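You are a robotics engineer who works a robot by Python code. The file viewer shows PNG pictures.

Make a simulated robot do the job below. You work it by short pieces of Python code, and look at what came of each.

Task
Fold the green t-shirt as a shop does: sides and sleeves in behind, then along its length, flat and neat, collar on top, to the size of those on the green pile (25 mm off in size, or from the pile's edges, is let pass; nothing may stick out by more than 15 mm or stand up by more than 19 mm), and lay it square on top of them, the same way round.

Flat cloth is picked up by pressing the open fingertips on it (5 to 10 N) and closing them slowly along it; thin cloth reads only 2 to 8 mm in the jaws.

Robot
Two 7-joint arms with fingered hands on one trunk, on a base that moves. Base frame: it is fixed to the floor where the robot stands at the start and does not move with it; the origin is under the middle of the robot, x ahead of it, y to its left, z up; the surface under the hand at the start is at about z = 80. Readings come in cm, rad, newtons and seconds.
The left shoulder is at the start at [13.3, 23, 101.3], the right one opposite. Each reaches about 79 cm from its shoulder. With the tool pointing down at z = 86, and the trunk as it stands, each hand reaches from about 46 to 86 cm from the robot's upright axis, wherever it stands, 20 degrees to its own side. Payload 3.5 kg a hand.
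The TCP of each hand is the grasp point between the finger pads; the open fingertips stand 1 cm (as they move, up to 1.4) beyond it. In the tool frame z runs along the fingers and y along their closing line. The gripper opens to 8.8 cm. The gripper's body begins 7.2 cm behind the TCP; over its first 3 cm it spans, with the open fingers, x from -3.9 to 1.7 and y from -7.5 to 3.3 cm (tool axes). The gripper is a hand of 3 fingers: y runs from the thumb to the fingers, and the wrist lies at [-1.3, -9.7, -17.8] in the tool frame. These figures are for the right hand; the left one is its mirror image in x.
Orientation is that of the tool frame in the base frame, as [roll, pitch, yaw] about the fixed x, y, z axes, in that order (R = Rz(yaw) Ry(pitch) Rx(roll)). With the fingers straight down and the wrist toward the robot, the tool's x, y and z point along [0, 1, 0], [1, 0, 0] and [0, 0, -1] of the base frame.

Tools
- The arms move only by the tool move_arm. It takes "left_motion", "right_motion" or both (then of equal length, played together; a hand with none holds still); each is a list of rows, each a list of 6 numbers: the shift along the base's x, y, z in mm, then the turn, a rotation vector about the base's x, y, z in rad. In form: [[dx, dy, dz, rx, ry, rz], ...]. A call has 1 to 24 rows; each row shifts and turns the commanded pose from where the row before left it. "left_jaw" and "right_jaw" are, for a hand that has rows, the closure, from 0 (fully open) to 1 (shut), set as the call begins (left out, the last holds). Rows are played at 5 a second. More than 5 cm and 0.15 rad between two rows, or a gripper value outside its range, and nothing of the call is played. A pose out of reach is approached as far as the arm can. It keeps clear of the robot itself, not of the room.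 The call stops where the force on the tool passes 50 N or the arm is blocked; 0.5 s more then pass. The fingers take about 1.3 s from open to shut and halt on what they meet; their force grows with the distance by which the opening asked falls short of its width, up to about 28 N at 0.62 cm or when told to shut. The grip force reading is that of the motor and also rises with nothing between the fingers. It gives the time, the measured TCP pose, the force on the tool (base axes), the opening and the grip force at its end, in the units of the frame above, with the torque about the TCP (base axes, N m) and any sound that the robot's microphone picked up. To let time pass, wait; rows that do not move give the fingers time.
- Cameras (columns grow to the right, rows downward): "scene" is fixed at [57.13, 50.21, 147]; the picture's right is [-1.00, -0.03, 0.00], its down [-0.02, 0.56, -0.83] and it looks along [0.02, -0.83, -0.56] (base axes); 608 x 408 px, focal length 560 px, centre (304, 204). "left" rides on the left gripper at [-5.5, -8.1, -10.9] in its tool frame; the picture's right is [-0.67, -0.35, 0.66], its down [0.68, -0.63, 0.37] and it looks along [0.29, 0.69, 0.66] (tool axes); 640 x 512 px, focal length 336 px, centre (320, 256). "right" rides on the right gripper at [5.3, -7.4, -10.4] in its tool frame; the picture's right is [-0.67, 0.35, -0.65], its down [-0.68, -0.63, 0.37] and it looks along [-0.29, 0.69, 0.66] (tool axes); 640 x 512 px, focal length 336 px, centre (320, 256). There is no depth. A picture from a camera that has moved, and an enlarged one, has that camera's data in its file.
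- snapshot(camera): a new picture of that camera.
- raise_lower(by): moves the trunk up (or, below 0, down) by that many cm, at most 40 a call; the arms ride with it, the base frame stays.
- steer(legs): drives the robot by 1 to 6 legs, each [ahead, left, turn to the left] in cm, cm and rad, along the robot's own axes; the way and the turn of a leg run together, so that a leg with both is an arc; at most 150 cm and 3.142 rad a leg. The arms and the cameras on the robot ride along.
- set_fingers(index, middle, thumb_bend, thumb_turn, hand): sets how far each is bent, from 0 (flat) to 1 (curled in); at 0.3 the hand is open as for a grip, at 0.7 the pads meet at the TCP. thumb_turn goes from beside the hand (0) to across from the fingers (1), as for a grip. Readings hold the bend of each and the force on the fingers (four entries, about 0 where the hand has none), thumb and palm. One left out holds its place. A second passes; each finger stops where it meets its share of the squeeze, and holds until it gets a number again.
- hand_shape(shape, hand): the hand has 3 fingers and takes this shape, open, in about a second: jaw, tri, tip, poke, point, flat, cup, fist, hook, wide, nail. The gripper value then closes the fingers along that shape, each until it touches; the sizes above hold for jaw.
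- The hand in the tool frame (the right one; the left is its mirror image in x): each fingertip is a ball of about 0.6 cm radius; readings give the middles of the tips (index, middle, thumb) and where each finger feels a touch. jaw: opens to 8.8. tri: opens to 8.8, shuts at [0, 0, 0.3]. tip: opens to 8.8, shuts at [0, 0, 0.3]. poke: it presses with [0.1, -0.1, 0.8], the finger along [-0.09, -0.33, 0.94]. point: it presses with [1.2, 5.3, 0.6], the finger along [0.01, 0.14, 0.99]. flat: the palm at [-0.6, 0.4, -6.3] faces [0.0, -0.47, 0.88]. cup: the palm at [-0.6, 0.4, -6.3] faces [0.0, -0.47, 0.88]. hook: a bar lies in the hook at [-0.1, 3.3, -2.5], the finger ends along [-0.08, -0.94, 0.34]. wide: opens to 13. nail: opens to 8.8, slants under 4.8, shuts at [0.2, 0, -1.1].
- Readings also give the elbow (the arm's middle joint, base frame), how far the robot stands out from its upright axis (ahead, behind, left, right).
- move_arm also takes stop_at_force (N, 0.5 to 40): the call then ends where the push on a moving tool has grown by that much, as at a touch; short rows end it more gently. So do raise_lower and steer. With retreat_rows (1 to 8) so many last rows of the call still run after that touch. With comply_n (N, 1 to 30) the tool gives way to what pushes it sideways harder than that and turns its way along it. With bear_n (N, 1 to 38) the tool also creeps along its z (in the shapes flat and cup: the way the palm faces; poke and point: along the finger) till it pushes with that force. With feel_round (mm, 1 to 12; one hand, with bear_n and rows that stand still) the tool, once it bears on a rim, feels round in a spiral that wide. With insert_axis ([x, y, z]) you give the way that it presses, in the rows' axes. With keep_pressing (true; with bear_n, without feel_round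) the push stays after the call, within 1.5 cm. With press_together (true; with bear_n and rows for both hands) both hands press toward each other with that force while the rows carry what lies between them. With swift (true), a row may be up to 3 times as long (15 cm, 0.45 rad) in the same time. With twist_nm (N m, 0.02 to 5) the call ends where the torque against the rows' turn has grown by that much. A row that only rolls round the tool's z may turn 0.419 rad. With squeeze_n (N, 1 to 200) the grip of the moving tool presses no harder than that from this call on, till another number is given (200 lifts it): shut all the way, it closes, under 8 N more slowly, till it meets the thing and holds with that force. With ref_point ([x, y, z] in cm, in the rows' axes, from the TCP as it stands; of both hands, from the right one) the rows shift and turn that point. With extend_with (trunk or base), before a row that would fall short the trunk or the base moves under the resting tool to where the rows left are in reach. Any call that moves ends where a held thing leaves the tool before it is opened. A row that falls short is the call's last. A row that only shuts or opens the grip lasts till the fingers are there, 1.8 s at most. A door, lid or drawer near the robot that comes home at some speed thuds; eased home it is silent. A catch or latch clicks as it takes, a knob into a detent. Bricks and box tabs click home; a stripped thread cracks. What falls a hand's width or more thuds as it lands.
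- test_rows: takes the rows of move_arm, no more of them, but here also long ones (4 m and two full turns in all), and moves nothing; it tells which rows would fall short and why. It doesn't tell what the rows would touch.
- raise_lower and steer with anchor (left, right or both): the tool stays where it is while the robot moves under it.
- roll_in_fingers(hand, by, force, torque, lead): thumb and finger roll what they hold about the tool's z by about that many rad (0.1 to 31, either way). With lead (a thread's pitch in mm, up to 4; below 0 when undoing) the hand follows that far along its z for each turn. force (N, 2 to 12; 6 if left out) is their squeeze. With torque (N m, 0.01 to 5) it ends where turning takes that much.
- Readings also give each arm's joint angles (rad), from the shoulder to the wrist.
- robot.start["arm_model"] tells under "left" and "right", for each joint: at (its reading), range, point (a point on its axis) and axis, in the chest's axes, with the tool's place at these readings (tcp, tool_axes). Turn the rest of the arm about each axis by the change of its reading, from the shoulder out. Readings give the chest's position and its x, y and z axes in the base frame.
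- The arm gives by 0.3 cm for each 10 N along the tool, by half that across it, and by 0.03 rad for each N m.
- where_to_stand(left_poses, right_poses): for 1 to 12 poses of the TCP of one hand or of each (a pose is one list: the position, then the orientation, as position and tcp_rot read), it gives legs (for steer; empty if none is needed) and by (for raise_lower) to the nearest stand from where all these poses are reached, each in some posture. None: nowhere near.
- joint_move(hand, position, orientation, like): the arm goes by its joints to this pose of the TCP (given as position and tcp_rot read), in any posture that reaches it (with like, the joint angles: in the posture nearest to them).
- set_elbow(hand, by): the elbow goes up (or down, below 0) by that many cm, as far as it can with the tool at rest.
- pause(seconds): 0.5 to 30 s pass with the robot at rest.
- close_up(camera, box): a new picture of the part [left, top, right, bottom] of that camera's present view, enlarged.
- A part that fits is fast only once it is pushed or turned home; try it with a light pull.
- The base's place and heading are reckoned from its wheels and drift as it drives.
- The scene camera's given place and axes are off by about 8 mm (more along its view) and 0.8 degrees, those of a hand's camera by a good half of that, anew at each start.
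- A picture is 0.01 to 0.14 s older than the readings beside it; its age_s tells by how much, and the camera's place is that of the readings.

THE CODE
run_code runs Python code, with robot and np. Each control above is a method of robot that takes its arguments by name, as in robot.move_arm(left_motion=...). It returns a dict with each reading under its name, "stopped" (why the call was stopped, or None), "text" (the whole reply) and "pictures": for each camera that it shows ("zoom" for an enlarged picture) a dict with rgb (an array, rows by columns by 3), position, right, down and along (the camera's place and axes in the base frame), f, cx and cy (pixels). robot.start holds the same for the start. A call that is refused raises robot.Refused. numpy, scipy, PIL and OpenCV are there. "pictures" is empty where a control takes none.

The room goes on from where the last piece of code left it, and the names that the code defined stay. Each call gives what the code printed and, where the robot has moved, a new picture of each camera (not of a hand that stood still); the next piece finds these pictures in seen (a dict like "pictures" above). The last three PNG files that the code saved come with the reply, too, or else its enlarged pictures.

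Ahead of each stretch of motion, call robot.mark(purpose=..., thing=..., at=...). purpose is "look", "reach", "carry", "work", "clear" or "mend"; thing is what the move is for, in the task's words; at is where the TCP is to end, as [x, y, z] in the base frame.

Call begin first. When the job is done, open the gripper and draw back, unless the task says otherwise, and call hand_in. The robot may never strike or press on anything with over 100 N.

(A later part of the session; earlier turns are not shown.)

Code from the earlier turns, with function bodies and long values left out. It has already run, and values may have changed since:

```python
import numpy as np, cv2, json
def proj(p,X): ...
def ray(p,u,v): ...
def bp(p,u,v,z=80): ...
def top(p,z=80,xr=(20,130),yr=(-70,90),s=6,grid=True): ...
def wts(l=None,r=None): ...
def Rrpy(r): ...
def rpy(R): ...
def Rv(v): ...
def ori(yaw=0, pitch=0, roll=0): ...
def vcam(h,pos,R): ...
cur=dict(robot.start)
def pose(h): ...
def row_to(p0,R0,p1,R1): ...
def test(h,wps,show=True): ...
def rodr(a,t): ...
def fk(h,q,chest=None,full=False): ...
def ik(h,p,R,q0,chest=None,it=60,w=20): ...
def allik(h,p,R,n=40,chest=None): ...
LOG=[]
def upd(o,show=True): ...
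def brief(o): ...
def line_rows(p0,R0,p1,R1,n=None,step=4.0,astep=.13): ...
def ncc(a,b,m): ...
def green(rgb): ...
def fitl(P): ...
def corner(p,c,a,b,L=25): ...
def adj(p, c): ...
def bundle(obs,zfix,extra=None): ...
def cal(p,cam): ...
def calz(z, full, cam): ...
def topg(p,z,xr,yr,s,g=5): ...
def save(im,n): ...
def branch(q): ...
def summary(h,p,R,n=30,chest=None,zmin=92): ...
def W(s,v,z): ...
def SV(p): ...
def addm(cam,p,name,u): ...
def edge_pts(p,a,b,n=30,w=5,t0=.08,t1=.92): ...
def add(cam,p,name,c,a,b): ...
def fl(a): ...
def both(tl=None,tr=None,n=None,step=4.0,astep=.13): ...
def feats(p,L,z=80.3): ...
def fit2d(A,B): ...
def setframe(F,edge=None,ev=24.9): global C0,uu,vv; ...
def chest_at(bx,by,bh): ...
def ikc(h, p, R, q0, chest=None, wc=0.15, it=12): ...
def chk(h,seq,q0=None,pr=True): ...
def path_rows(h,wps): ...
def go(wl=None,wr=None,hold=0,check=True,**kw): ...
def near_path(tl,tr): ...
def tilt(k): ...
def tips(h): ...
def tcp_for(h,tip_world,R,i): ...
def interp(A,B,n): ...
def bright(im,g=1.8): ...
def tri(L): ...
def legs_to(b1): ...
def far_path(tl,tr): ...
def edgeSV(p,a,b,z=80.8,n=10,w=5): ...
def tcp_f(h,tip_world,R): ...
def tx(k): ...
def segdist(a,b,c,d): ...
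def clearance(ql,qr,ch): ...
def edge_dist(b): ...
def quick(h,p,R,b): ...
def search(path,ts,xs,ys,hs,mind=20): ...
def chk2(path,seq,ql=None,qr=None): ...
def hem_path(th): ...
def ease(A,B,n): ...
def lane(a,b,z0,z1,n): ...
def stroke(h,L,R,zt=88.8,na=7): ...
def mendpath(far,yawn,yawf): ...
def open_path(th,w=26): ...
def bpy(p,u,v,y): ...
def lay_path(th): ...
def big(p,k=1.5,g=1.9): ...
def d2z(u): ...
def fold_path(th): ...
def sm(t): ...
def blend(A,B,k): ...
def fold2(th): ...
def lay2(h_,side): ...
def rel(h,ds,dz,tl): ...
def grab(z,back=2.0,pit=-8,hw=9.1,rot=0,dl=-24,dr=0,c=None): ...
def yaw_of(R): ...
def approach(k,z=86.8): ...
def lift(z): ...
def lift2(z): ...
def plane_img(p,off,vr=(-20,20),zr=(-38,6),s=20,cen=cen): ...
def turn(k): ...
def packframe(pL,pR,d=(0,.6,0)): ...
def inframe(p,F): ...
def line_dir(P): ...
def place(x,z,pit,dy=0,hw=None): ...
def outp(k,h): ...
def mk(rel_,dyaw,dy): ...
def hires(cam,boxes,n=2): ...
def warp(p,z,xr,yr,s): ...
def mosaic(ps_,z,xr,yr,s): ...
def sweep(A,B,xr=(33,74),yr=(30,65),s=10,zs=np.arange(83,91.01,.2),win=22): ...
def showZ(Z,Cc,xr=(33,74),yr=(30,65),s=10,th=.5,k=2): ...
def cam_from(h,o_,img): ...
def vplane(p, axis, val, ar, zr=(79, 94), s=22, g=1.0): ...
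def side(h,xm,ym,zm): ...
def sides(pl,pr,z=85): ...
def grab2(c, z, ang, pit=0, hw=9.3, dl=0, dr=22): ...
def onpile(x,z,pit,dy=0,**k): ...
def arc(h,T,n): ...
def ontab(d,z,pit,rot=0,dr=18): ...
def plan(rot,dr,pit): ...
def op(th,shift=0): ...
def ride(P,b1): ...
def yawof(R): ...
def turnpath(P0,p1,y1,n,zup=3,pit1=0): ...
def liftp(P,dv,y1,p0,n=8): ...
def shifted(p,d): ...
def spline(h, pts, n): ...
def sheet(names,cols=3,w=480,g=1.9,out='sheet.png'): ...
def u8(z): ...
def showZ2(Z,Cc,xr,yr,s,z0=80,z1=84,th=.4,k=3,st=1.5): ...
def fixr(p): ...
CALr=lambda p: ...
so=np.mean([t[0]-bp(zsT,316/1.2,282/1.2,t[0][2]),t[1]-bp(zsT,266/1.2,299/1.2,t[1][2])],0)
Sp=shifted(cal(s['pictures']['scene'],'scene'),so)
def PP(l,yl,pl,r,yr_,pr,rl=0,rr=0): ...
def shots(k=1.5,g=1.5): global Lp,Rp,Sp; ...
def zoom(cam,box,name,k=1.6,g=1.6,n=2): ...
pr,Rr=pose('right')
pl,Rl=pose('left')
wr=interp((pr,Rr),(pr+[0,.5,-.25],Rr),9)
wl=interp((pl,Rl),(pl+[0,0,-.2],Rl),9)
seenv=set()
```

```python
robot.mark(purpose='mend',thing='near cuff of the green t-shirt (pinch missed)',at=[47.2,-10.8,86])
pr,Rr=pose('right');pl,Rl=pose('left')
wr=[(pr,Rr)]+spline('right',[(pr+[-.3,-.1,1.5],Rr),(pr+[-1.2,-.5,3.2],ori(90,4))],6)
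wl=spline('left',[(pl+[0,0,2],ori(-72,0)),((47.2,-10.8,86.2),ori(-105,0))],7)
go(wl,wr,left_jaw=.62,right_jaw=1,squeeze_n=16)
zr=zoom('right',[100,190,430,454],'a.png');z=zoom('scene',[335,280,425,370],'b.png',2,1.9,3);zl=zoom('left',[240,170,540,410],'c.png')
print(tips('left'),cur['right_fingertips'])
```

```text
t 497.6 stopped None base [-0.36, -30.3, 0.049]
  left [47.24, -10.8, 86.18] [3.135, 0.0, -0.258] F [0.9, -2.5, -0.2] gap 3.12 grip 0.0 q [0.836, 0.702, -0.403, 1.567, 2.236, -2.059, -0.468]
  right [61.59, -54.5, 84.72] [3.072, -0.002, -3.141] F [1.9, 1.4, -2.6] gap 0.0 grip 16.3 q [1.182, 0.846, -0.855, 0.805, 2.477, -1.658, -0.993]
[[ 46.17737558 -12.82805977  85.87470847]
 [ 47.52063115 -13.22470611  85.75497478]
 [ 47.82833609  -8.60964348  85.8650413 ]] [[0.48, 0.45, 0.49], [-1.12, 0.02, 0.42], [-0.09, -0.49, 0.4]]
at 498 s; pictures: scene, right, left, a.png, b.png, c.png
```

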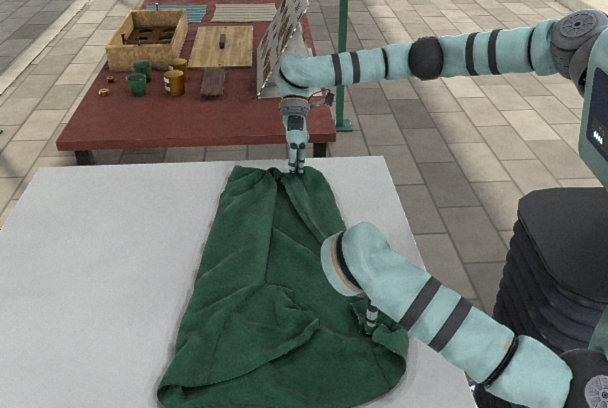

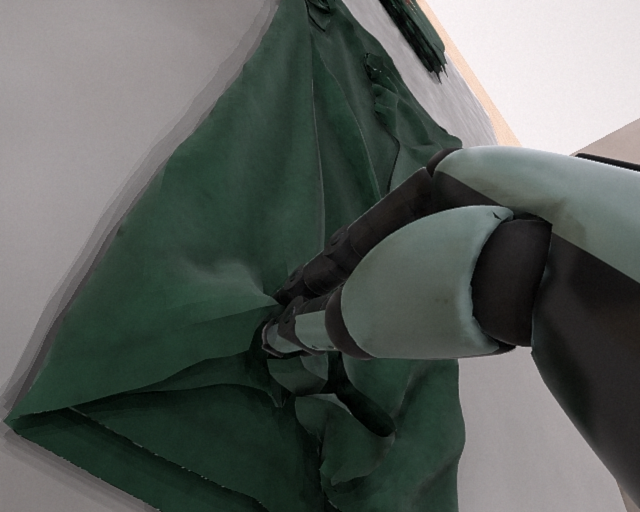

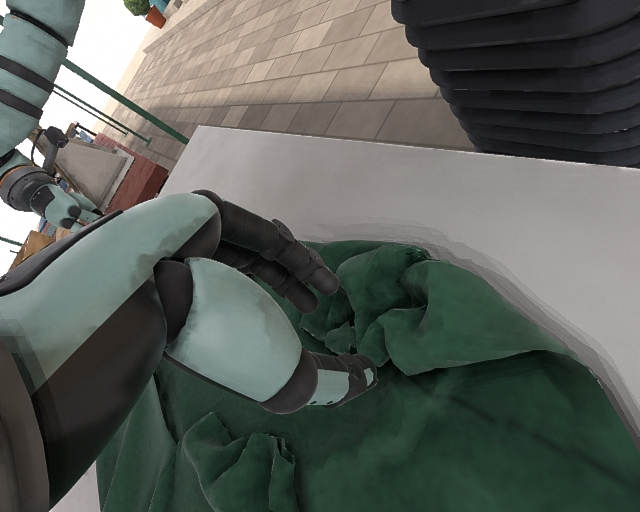

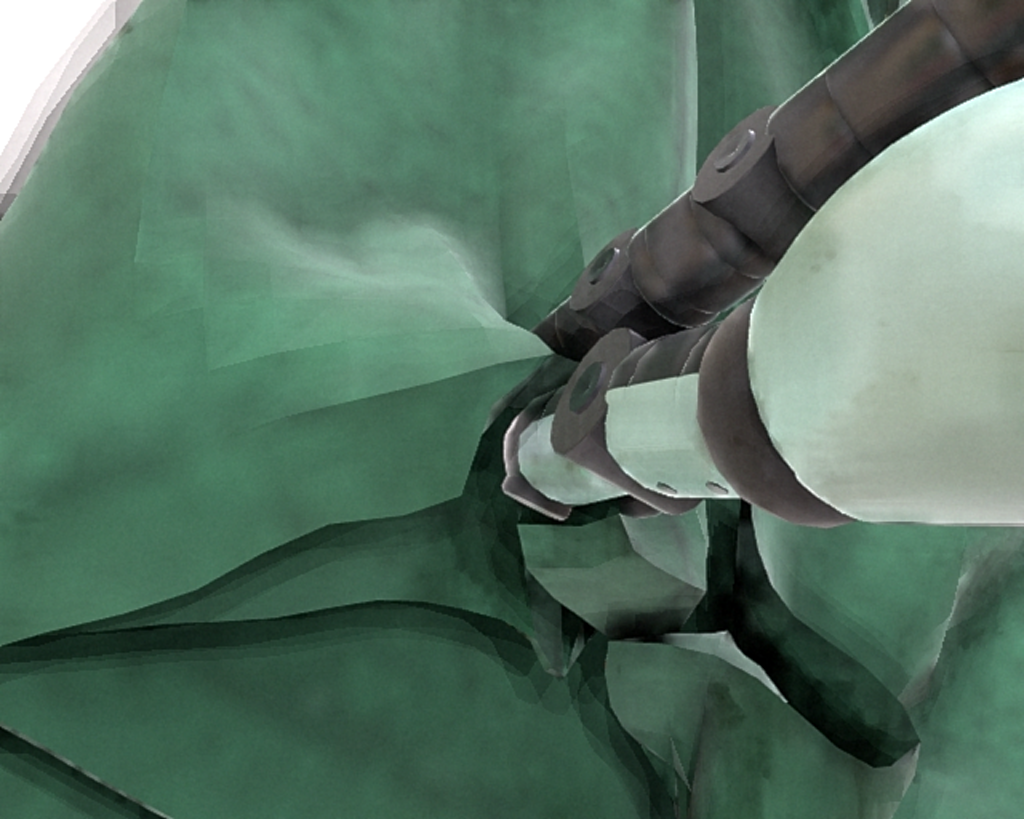

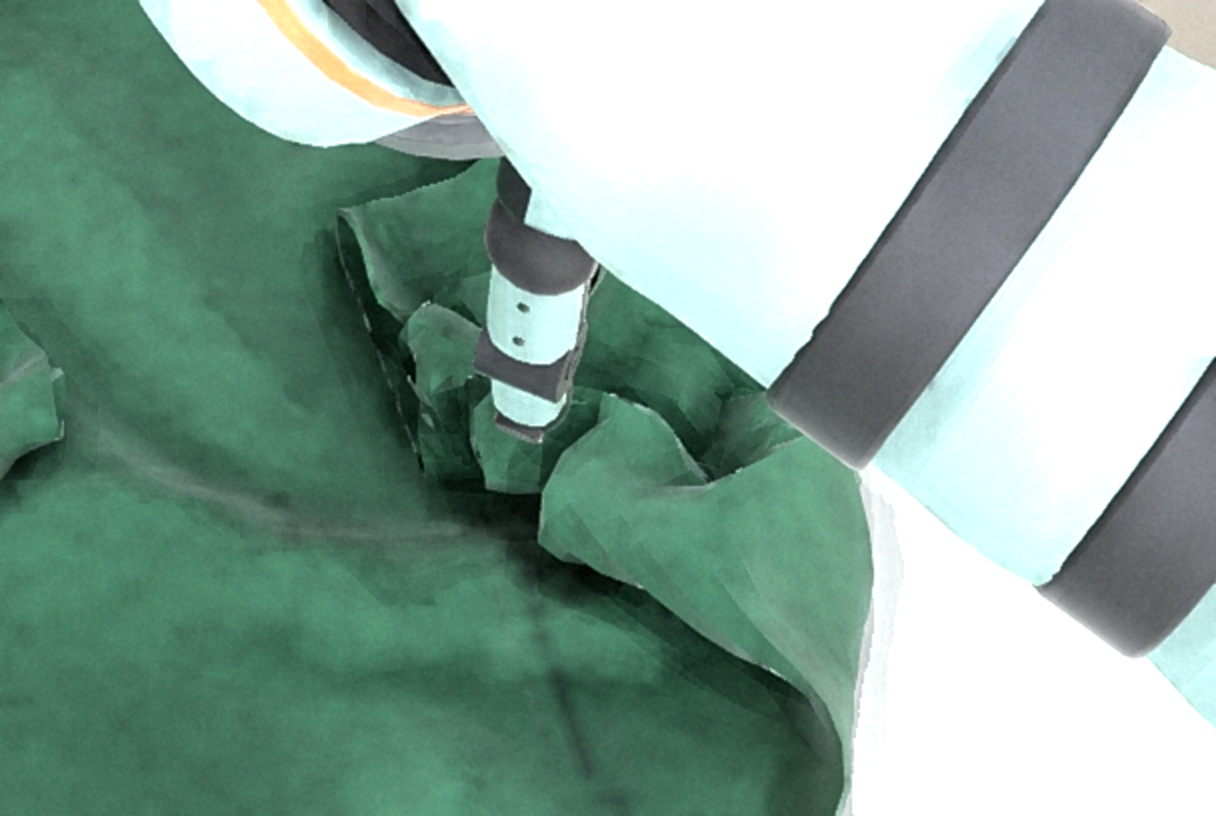

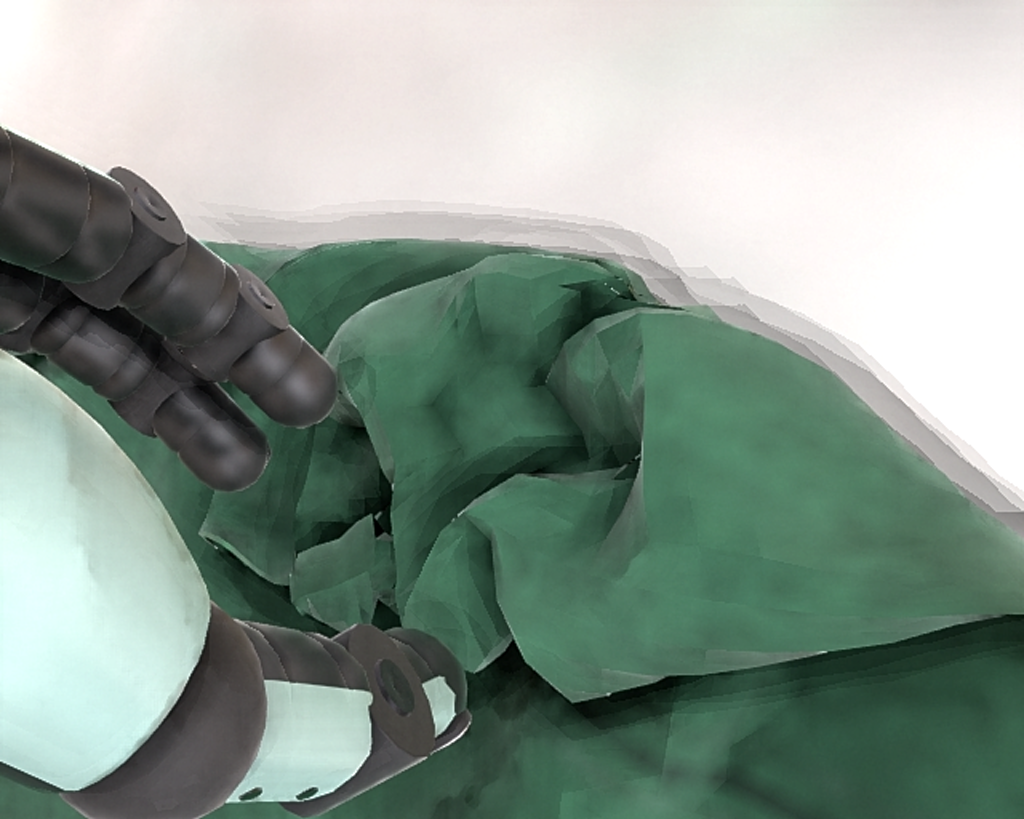

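```python
for a,b in [((478,672),(485,488)),((575,700),(540,542)),((525,477),(610,395)),((202,532),(340,210)),((495,540),(550,470))]:
    print(tri([(zl,np.array(a)/1.6),(z,np.array(b)/2)]))
xr,yr=(40,54),(-18,-2)
im=np.hstack([topg(dict(zl,rgb=bright(zl['rgb'].astype(np.uint8),1.7)),82.5,xr,yr,38,2),topg(dict(z,rgb=bright(z['rgb'].astype(np.uint8),1.7)),82.5,xr,yr,38,2)])
save(im,'c.png')
```

```text
(array([ 48.32146916, -10.02584519,  82.09718993]), [0.05, 0.05])
(array([47.50222981, -8.38431534, 82.58722077]), [0.08, 0.08])
(array([ 45.86773669, -11.34865702,  82.58404407]), [0.45, 0.45])
(array([ 50.55107756, -16.90047801,  81.69151087]), [0.11, 0.11])
(array([ 46.98395186, -12.20852769,  80.28711861]), [0.0, 0.0])
at 498 s; pictures: c.png
```

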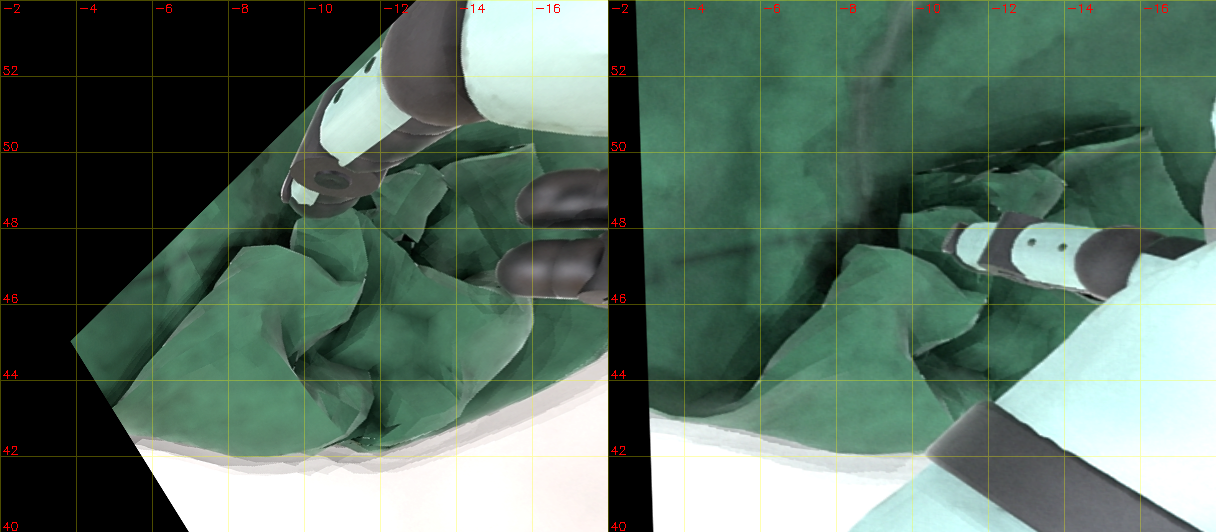

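```python
robot.mark(purpose='reach',thing='near cuff of the green t-shirt',at=[47.5,-9.8,82.25])
wl=spline('left',[((47.45,-9.9,84.3),ori(-108,4)),((47.45,-9.85,82.25),ori(-108,5))],6)
go(wl,None,left_jaw=.53,hold=1)
z=zoom('scene',[335,280,425,370],'b.png',2,1.9,3);zl=zoom('left',[240,170,540,410],'c.png')
print(tips('left'),cur['left_finger forces'])
```

```text
t 499.1 stopped None base [-0.36, -30.3, 0.049]
  left [47.45, -9.86, 82.27] [3.063, 0.0, -0.316] F [1.5, -2.9, 0.8] gap 3.86 grip 0.0 q [0.792, 0.651, -0.379, 1.429, 2.246, -2.079, -0.654]
  right [61.59, -54.5, 84.72] [3.072, -0.002, -3.141] F [1.7, 1.4, -2.8] gap 0.0 grip 15.4 q [1.182, 0.846, -0.855, 0.805, 2.478, -1.658, -0.993]
[[ 46.02141941 -12.20209459  82.11916744]
 [ 47.45352196 -12.71310892  82.11233878]
 [ 48.22188833  -7.30609681  81.74897513]] [0.0, 0.0, 0.0, 0.0, 0.1, 0.1]
at 499 s; pictures: scene, left, b.png, c.png
```

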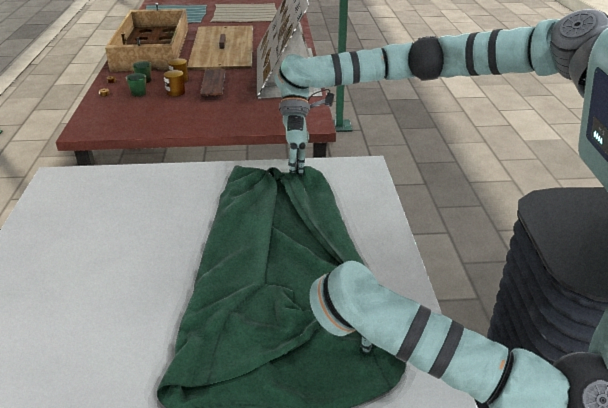

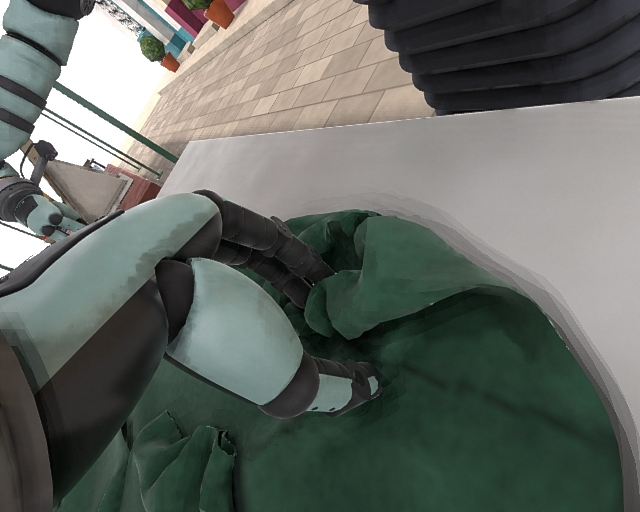

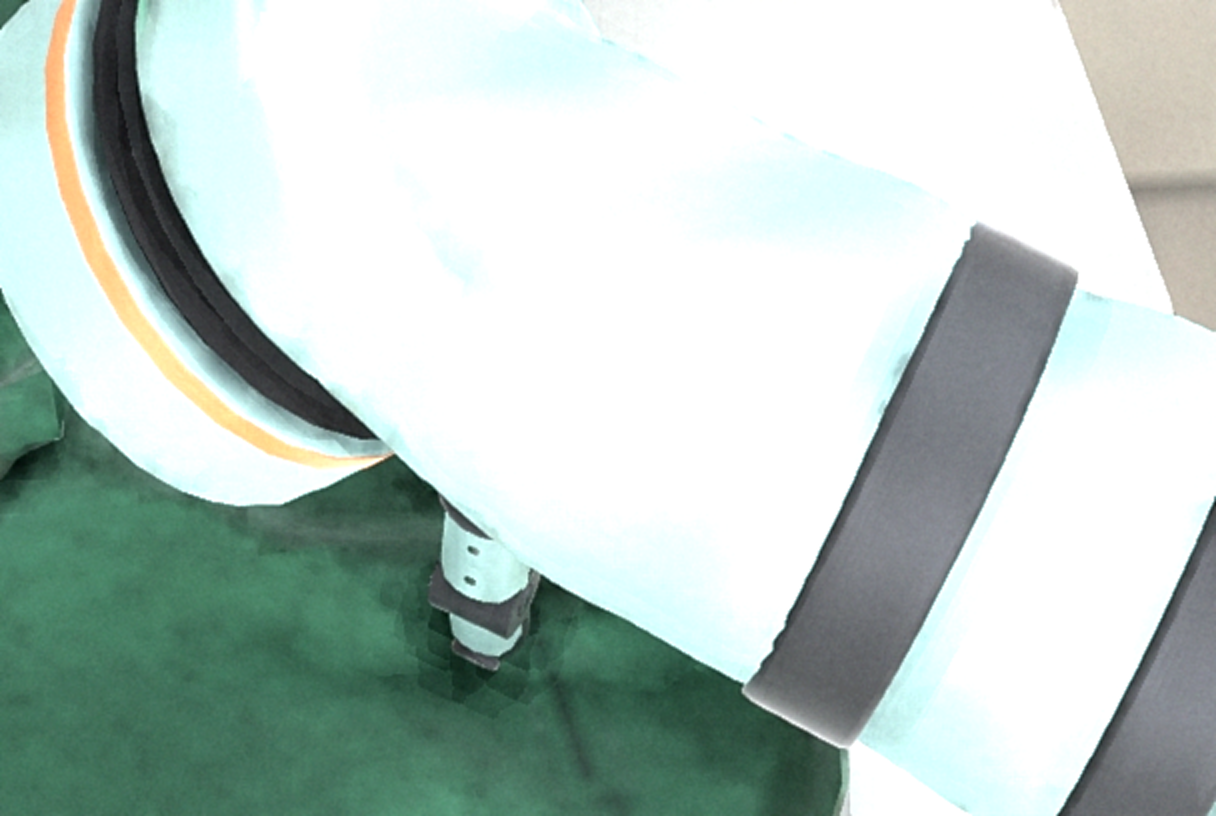

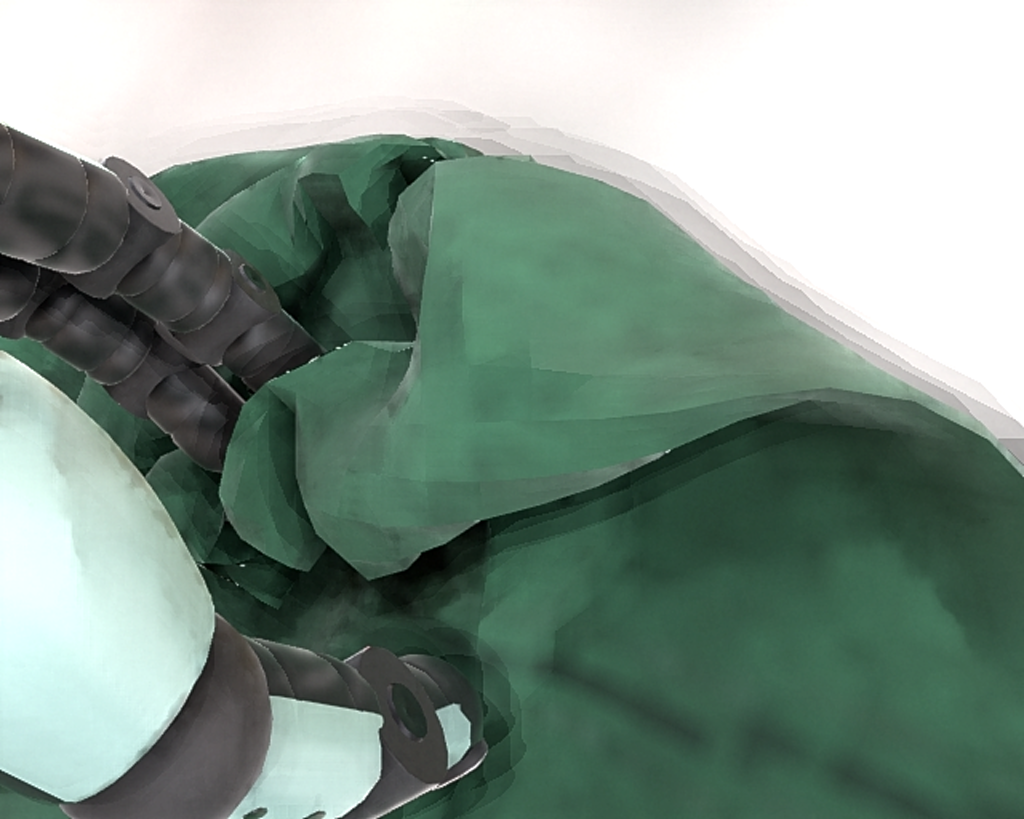

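```python
pl,Rl=pose('left');d=np.array([np.cos(np.radians(-108)),np.sin(np.radians(-108)),0])
go(interp((pl,Rl),(pl+.7*d+[0,0,-.05],Rl),9),None,left_jaw=1,squeeze_n=7.5,hold=1)
print(cur['left_fingertips'])
zl=zoom('left',[240,170,540,410],'a.png')
if cur['left_fingertips'][0][1]-cur['left_fingertips'][2][1]>0.7:
    pl,Rl=pose('left')
    robot.mark(purpose='work',thing='near sleeve of the green t-shirt (spread)',at=[45.5,-10,86.5])
    go([(pl,Rl)]+spline('left',[(pl+[-.2,0,2],Rl),(pl+[-1,.3,4.5],ori(-102,2))],5),None,left_jaw=1,squeeze_n=16)
    zl=zoom('left',[240,170,600,458],'c.png');print(cur['left_fingertips'])
```

```text
t 501.5 stopped None base [-0.36, -30.3, 0.049]
  left [47.29, -10.47, 82.16] [3.063, 0.0, -0.316] F [1.5, -3.0, 0.8] gap 0.0 grip 7.4 q [0.784, 0.628, -0.365, 1.442, 2.231, -2.091, -0.634]
  right [61.58, -54.49, 84.71] [3.072, -0.002, -3.141] F [1.5, 1.5, -3.0] gap 0.0 grip 16.1 q [1.183, 0.846, -0.855, 0.806, 2.478, -1.658, -0.993]
[[-0.39, 0.45, 0.43], [0.93, 0.2, 0.32], [0.07, -0.75, 0.46]]
t 503.2 stopped None base [-0.36, -30.3, 0.049]
  left [46.25, -10.16, 86.68] [3.103, -0.002, -0.208] F [1.5, -4.2, -0.4] gap 0.0 grip 16.1 q [0.789, 0.731, -0.365, 1.627, 2.246, -2.026, -0.442]
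  right [61.57, -54.5, 84.72] [3.072, -0.002, -3.141] F [1.8, 1.7, -3.1] gap 0.0 grip 16.5 q [1.183, 0.846, -0.855, 0.805, 2.478, -1.658, -0.993]
[[-0.46, 0.39, 0.38], [1.13, 0.13, 0.25], [0.13, -0.89, 0.4]]
at 503 s; pictures: scene, left, a.png, c.png
```

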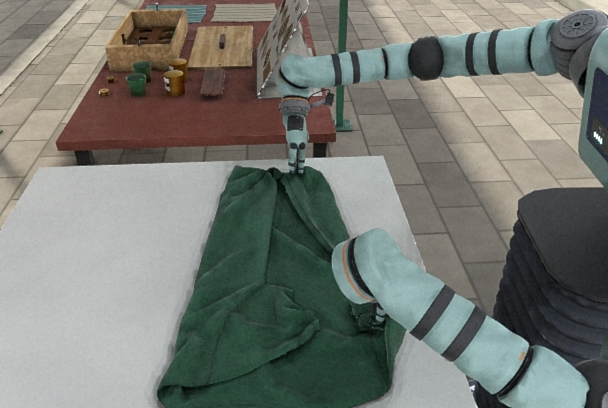

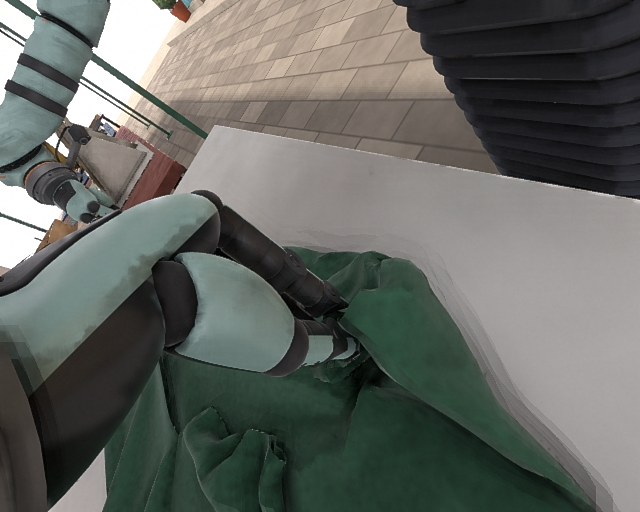

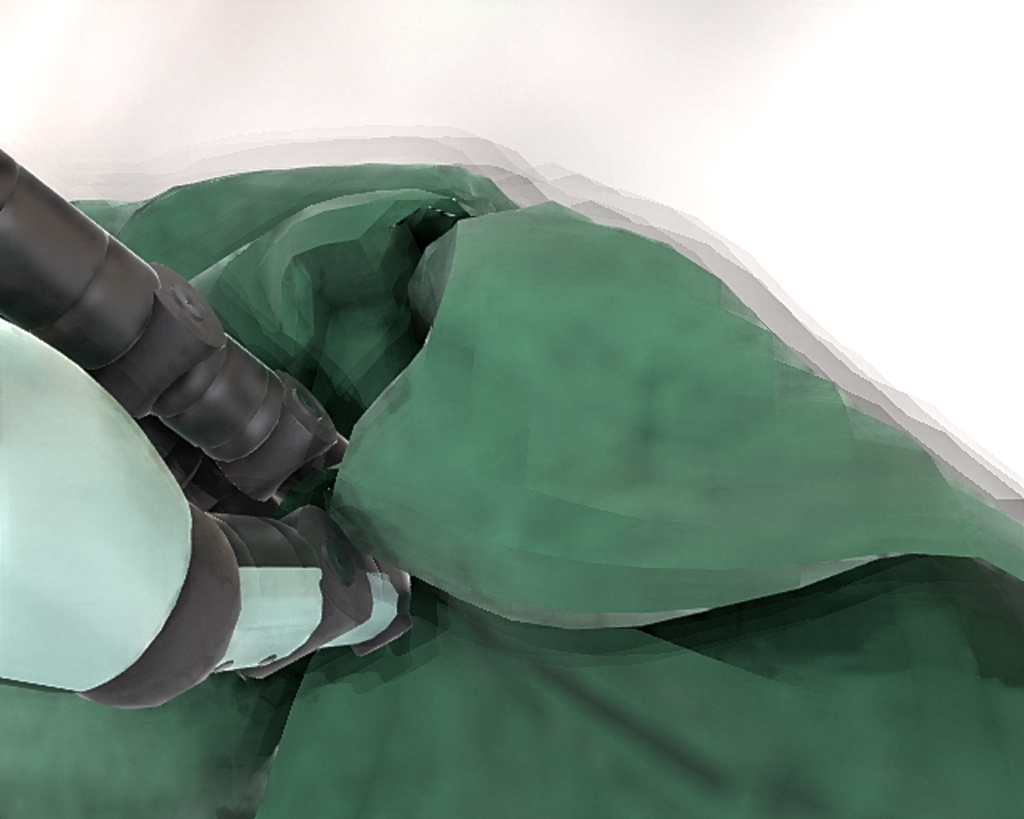

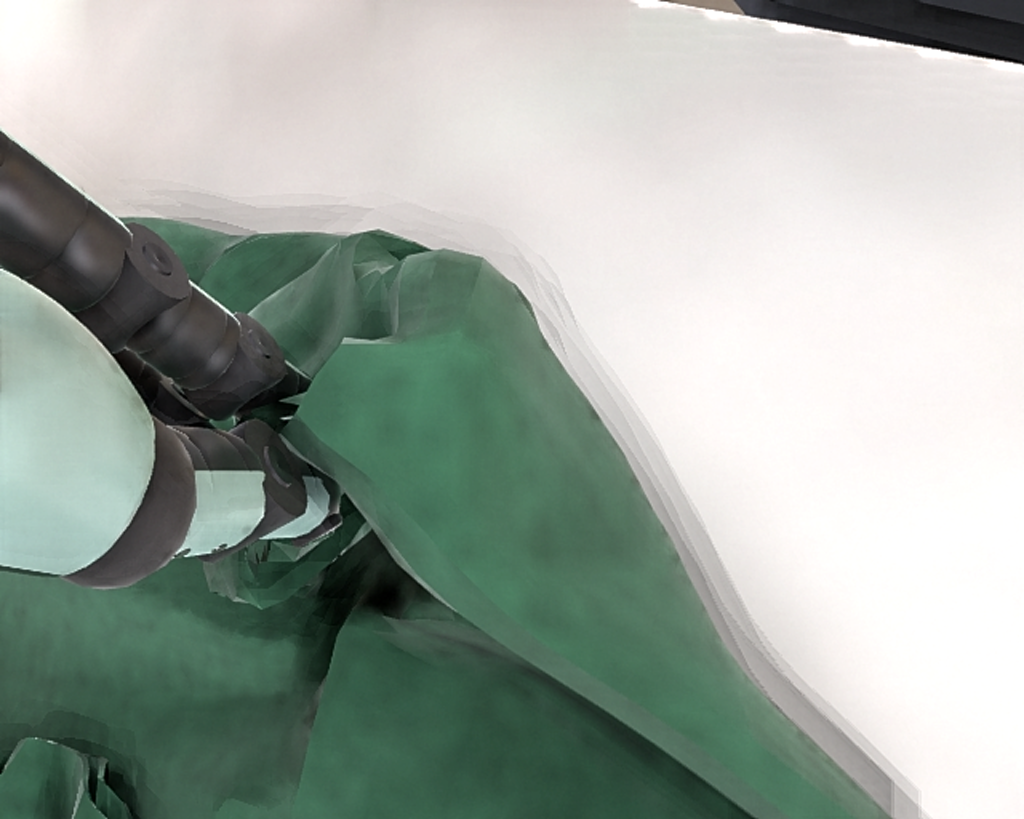

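```python
robot.mark(purpose='work',thing='near side and sleeve of the green t-shirt (spread out flat)',at=[48,-58,86])
wl=spline('left',[((43.5,-9.5,88.3),ori(-95,0)),((40.5,-8.7,88),ori(-88,0))],10)
wr=spline('right',[((57,-55.8,88),ori(88,0)),((52.5,-57,88.3),ori(86,0)),((48.5,-58,86.5),ori(85,0))],10)
go(wl,wr)
shots();save(big(Sp,2,1.4),'a.png')
print(cur['left_fingertips'],cur['right_fingertips'])
```

```text
t 506.0 stopped None base [-0.36, -30.3, 0.049]
  left [40.58, -8.72, 88.02] [3.142, 0.003, 0.031] F [1.6, -2.8, 0.3] gap 0.0 grip 16.3 q [0.586, 0.86, -0.264, 1.984, 2.122, -1.876, -0.18]
  right [48.44, -57.99, 86.49] [3.14, 0.003, 3.053] F [1.5, 0.5, -1.0] gap 0.0 grip 16.3 q [0.778, 1.323, -0.707, 1.679, 2.342, -1.326, -0.738]
[[-0.46, 0.39, 0.38], [1.13, 0.13, 0.25], [0.15, -0.82, 0.43]] [[0.48, 0.45, 0.49], [-1.12, 0.02, 0.42], [-0.09, -0.49, 0.4]]
at 506 s; pictures: scene, right, left, a.png
```

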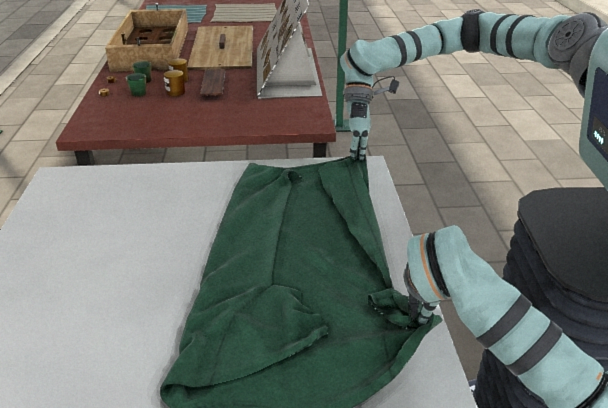

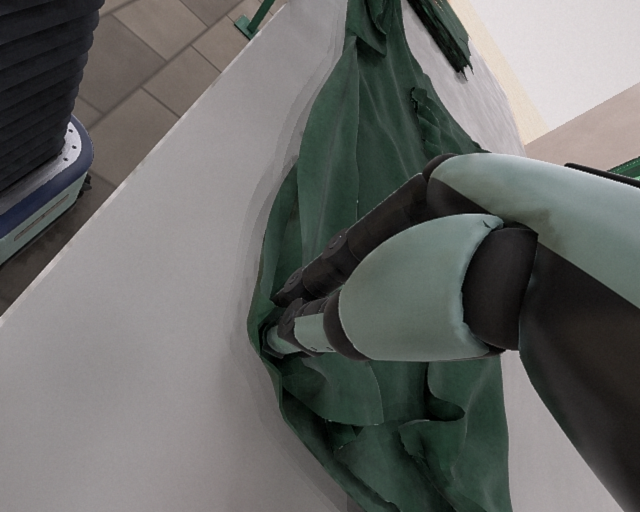

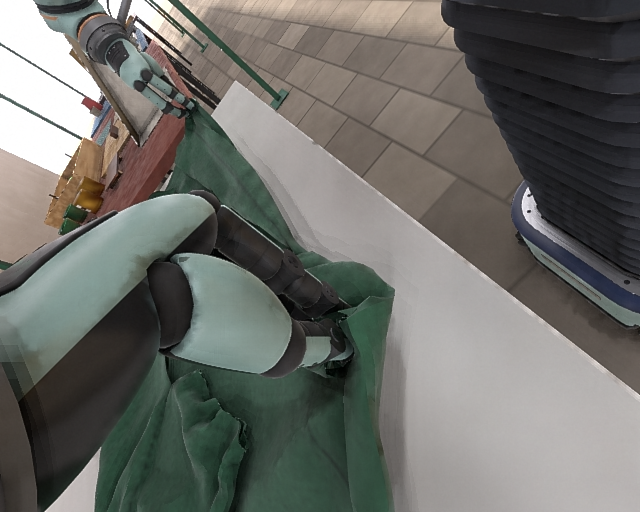

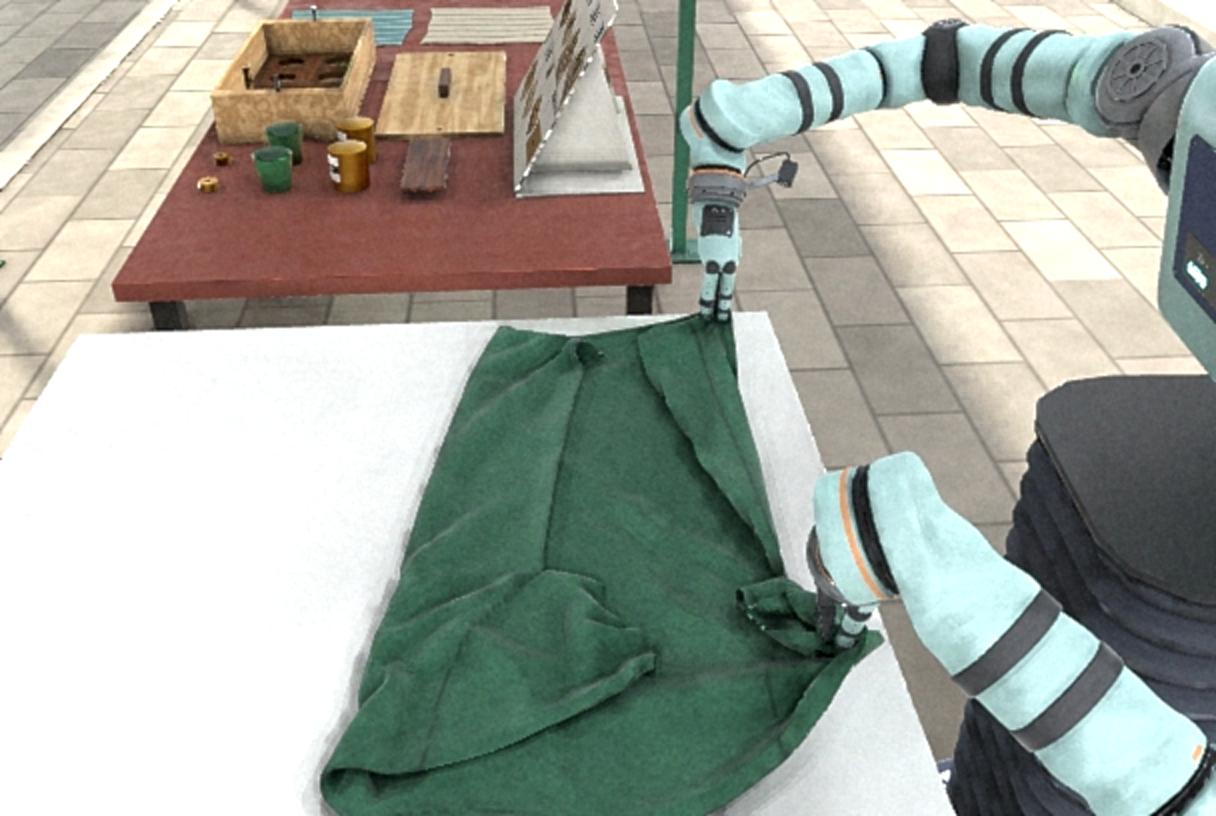

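```python
z=zoom('scene',[240,135,390,255],'a.png',2,1.7,3);z2=zoom('scene',[330,260,460,380],'b.png',2,1.8,3)
Z=hires('scene',[[150,140,450,408]],3)[0];Z=shifted(Z,so)
save(topg(dict(Z,rgb=bright(Z['rgb'].astype(np.uint8),1.6)),80.8,(33,83),(-66,6),16,5),'c.png')
```

```text
at 507 s; pictures: a.png, b.png, c.png
```

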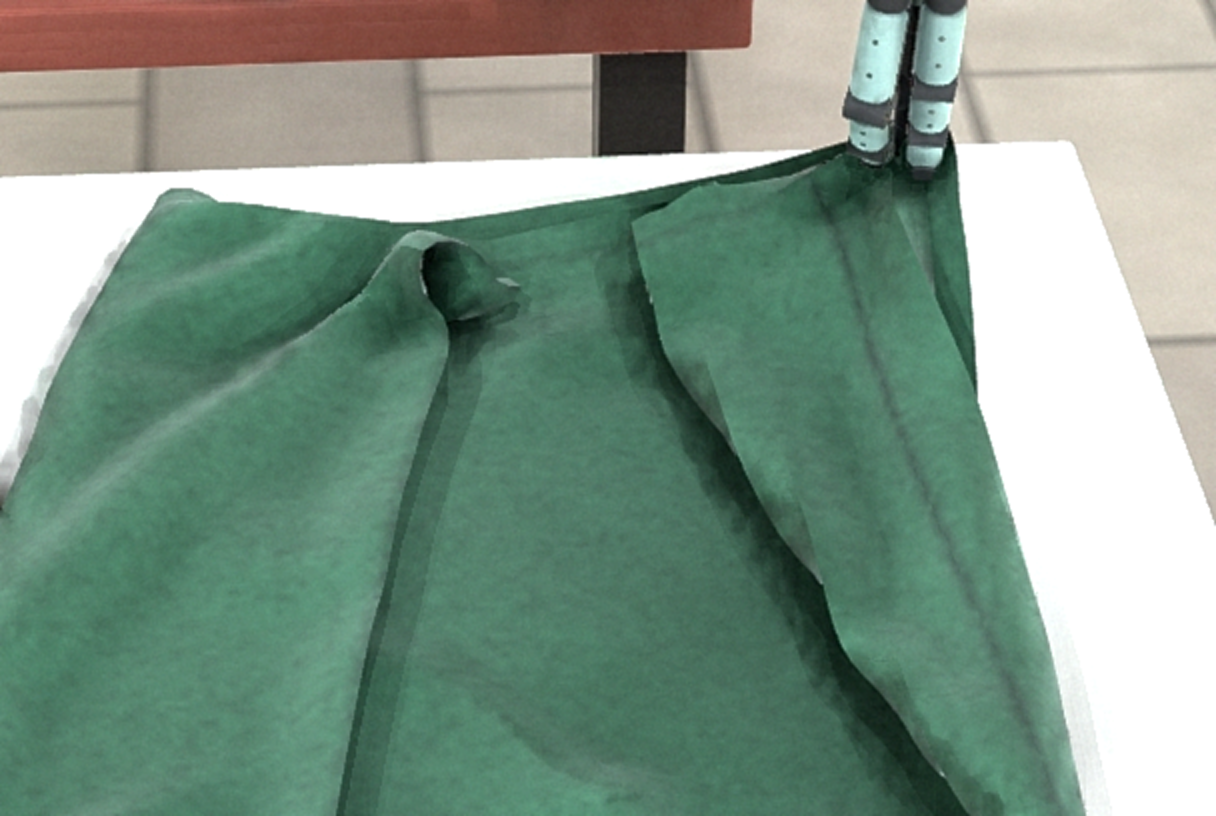

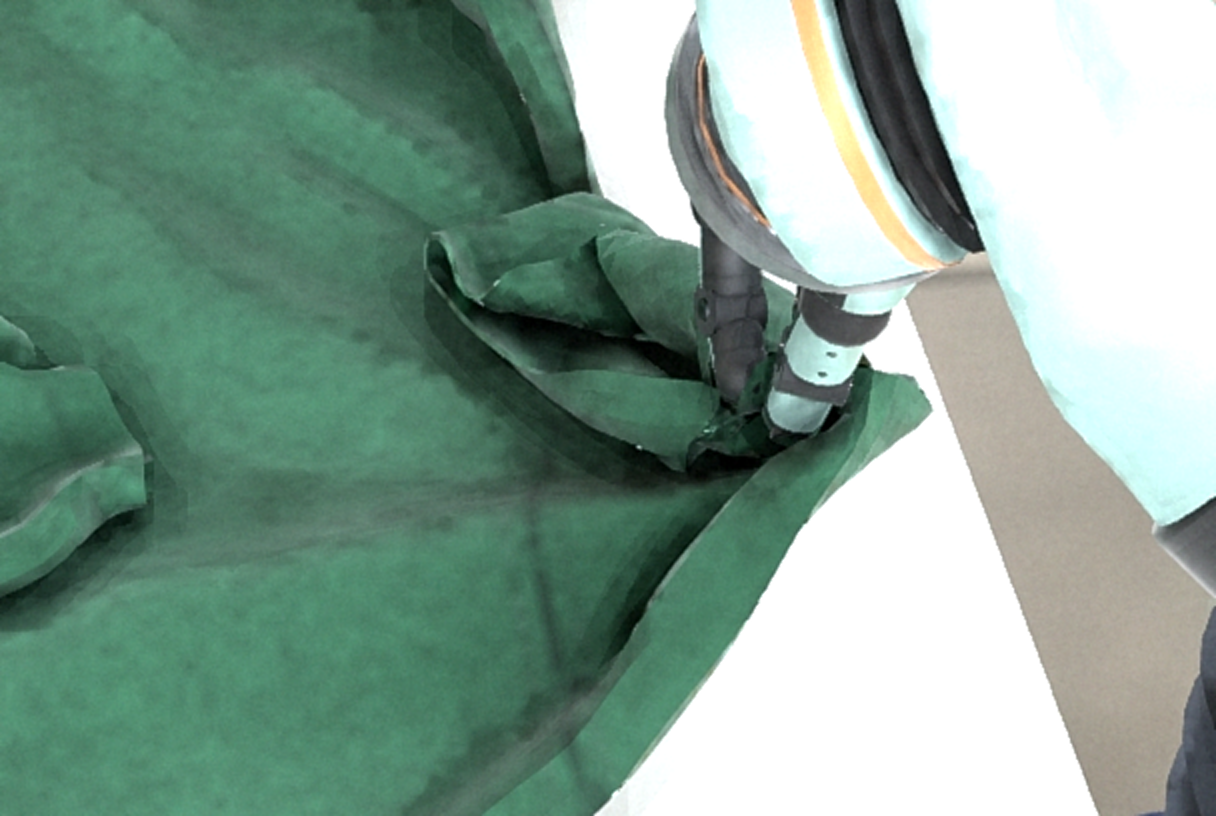

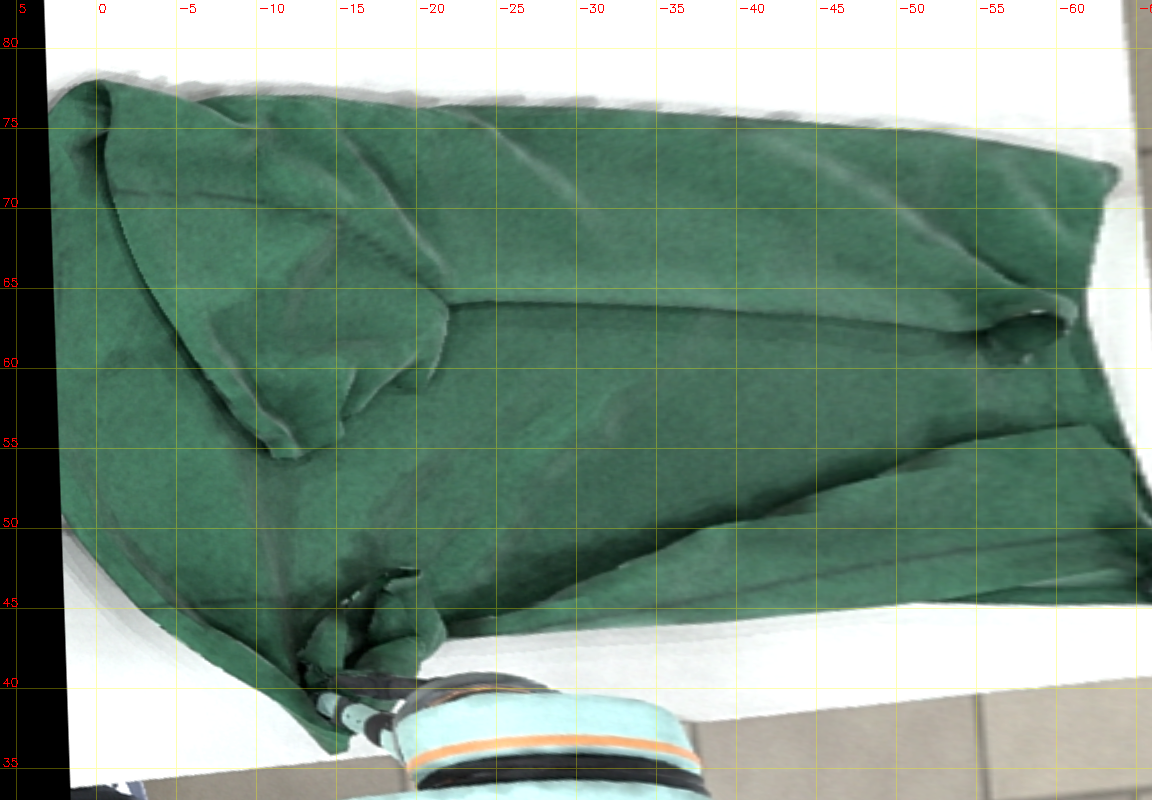

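```python
zl=zoom('left',[240,220,460,420],'a.png',1.6,1.9,3)
zr=zoom('right',[200,280,490,512],'b.png',1.6,1.9,3)
z=zoom('scene',[360,280,450,345],'c.png',2,2.0,4)
```

```text
at 507 s; pictures: a.png, b.png, c.png
```

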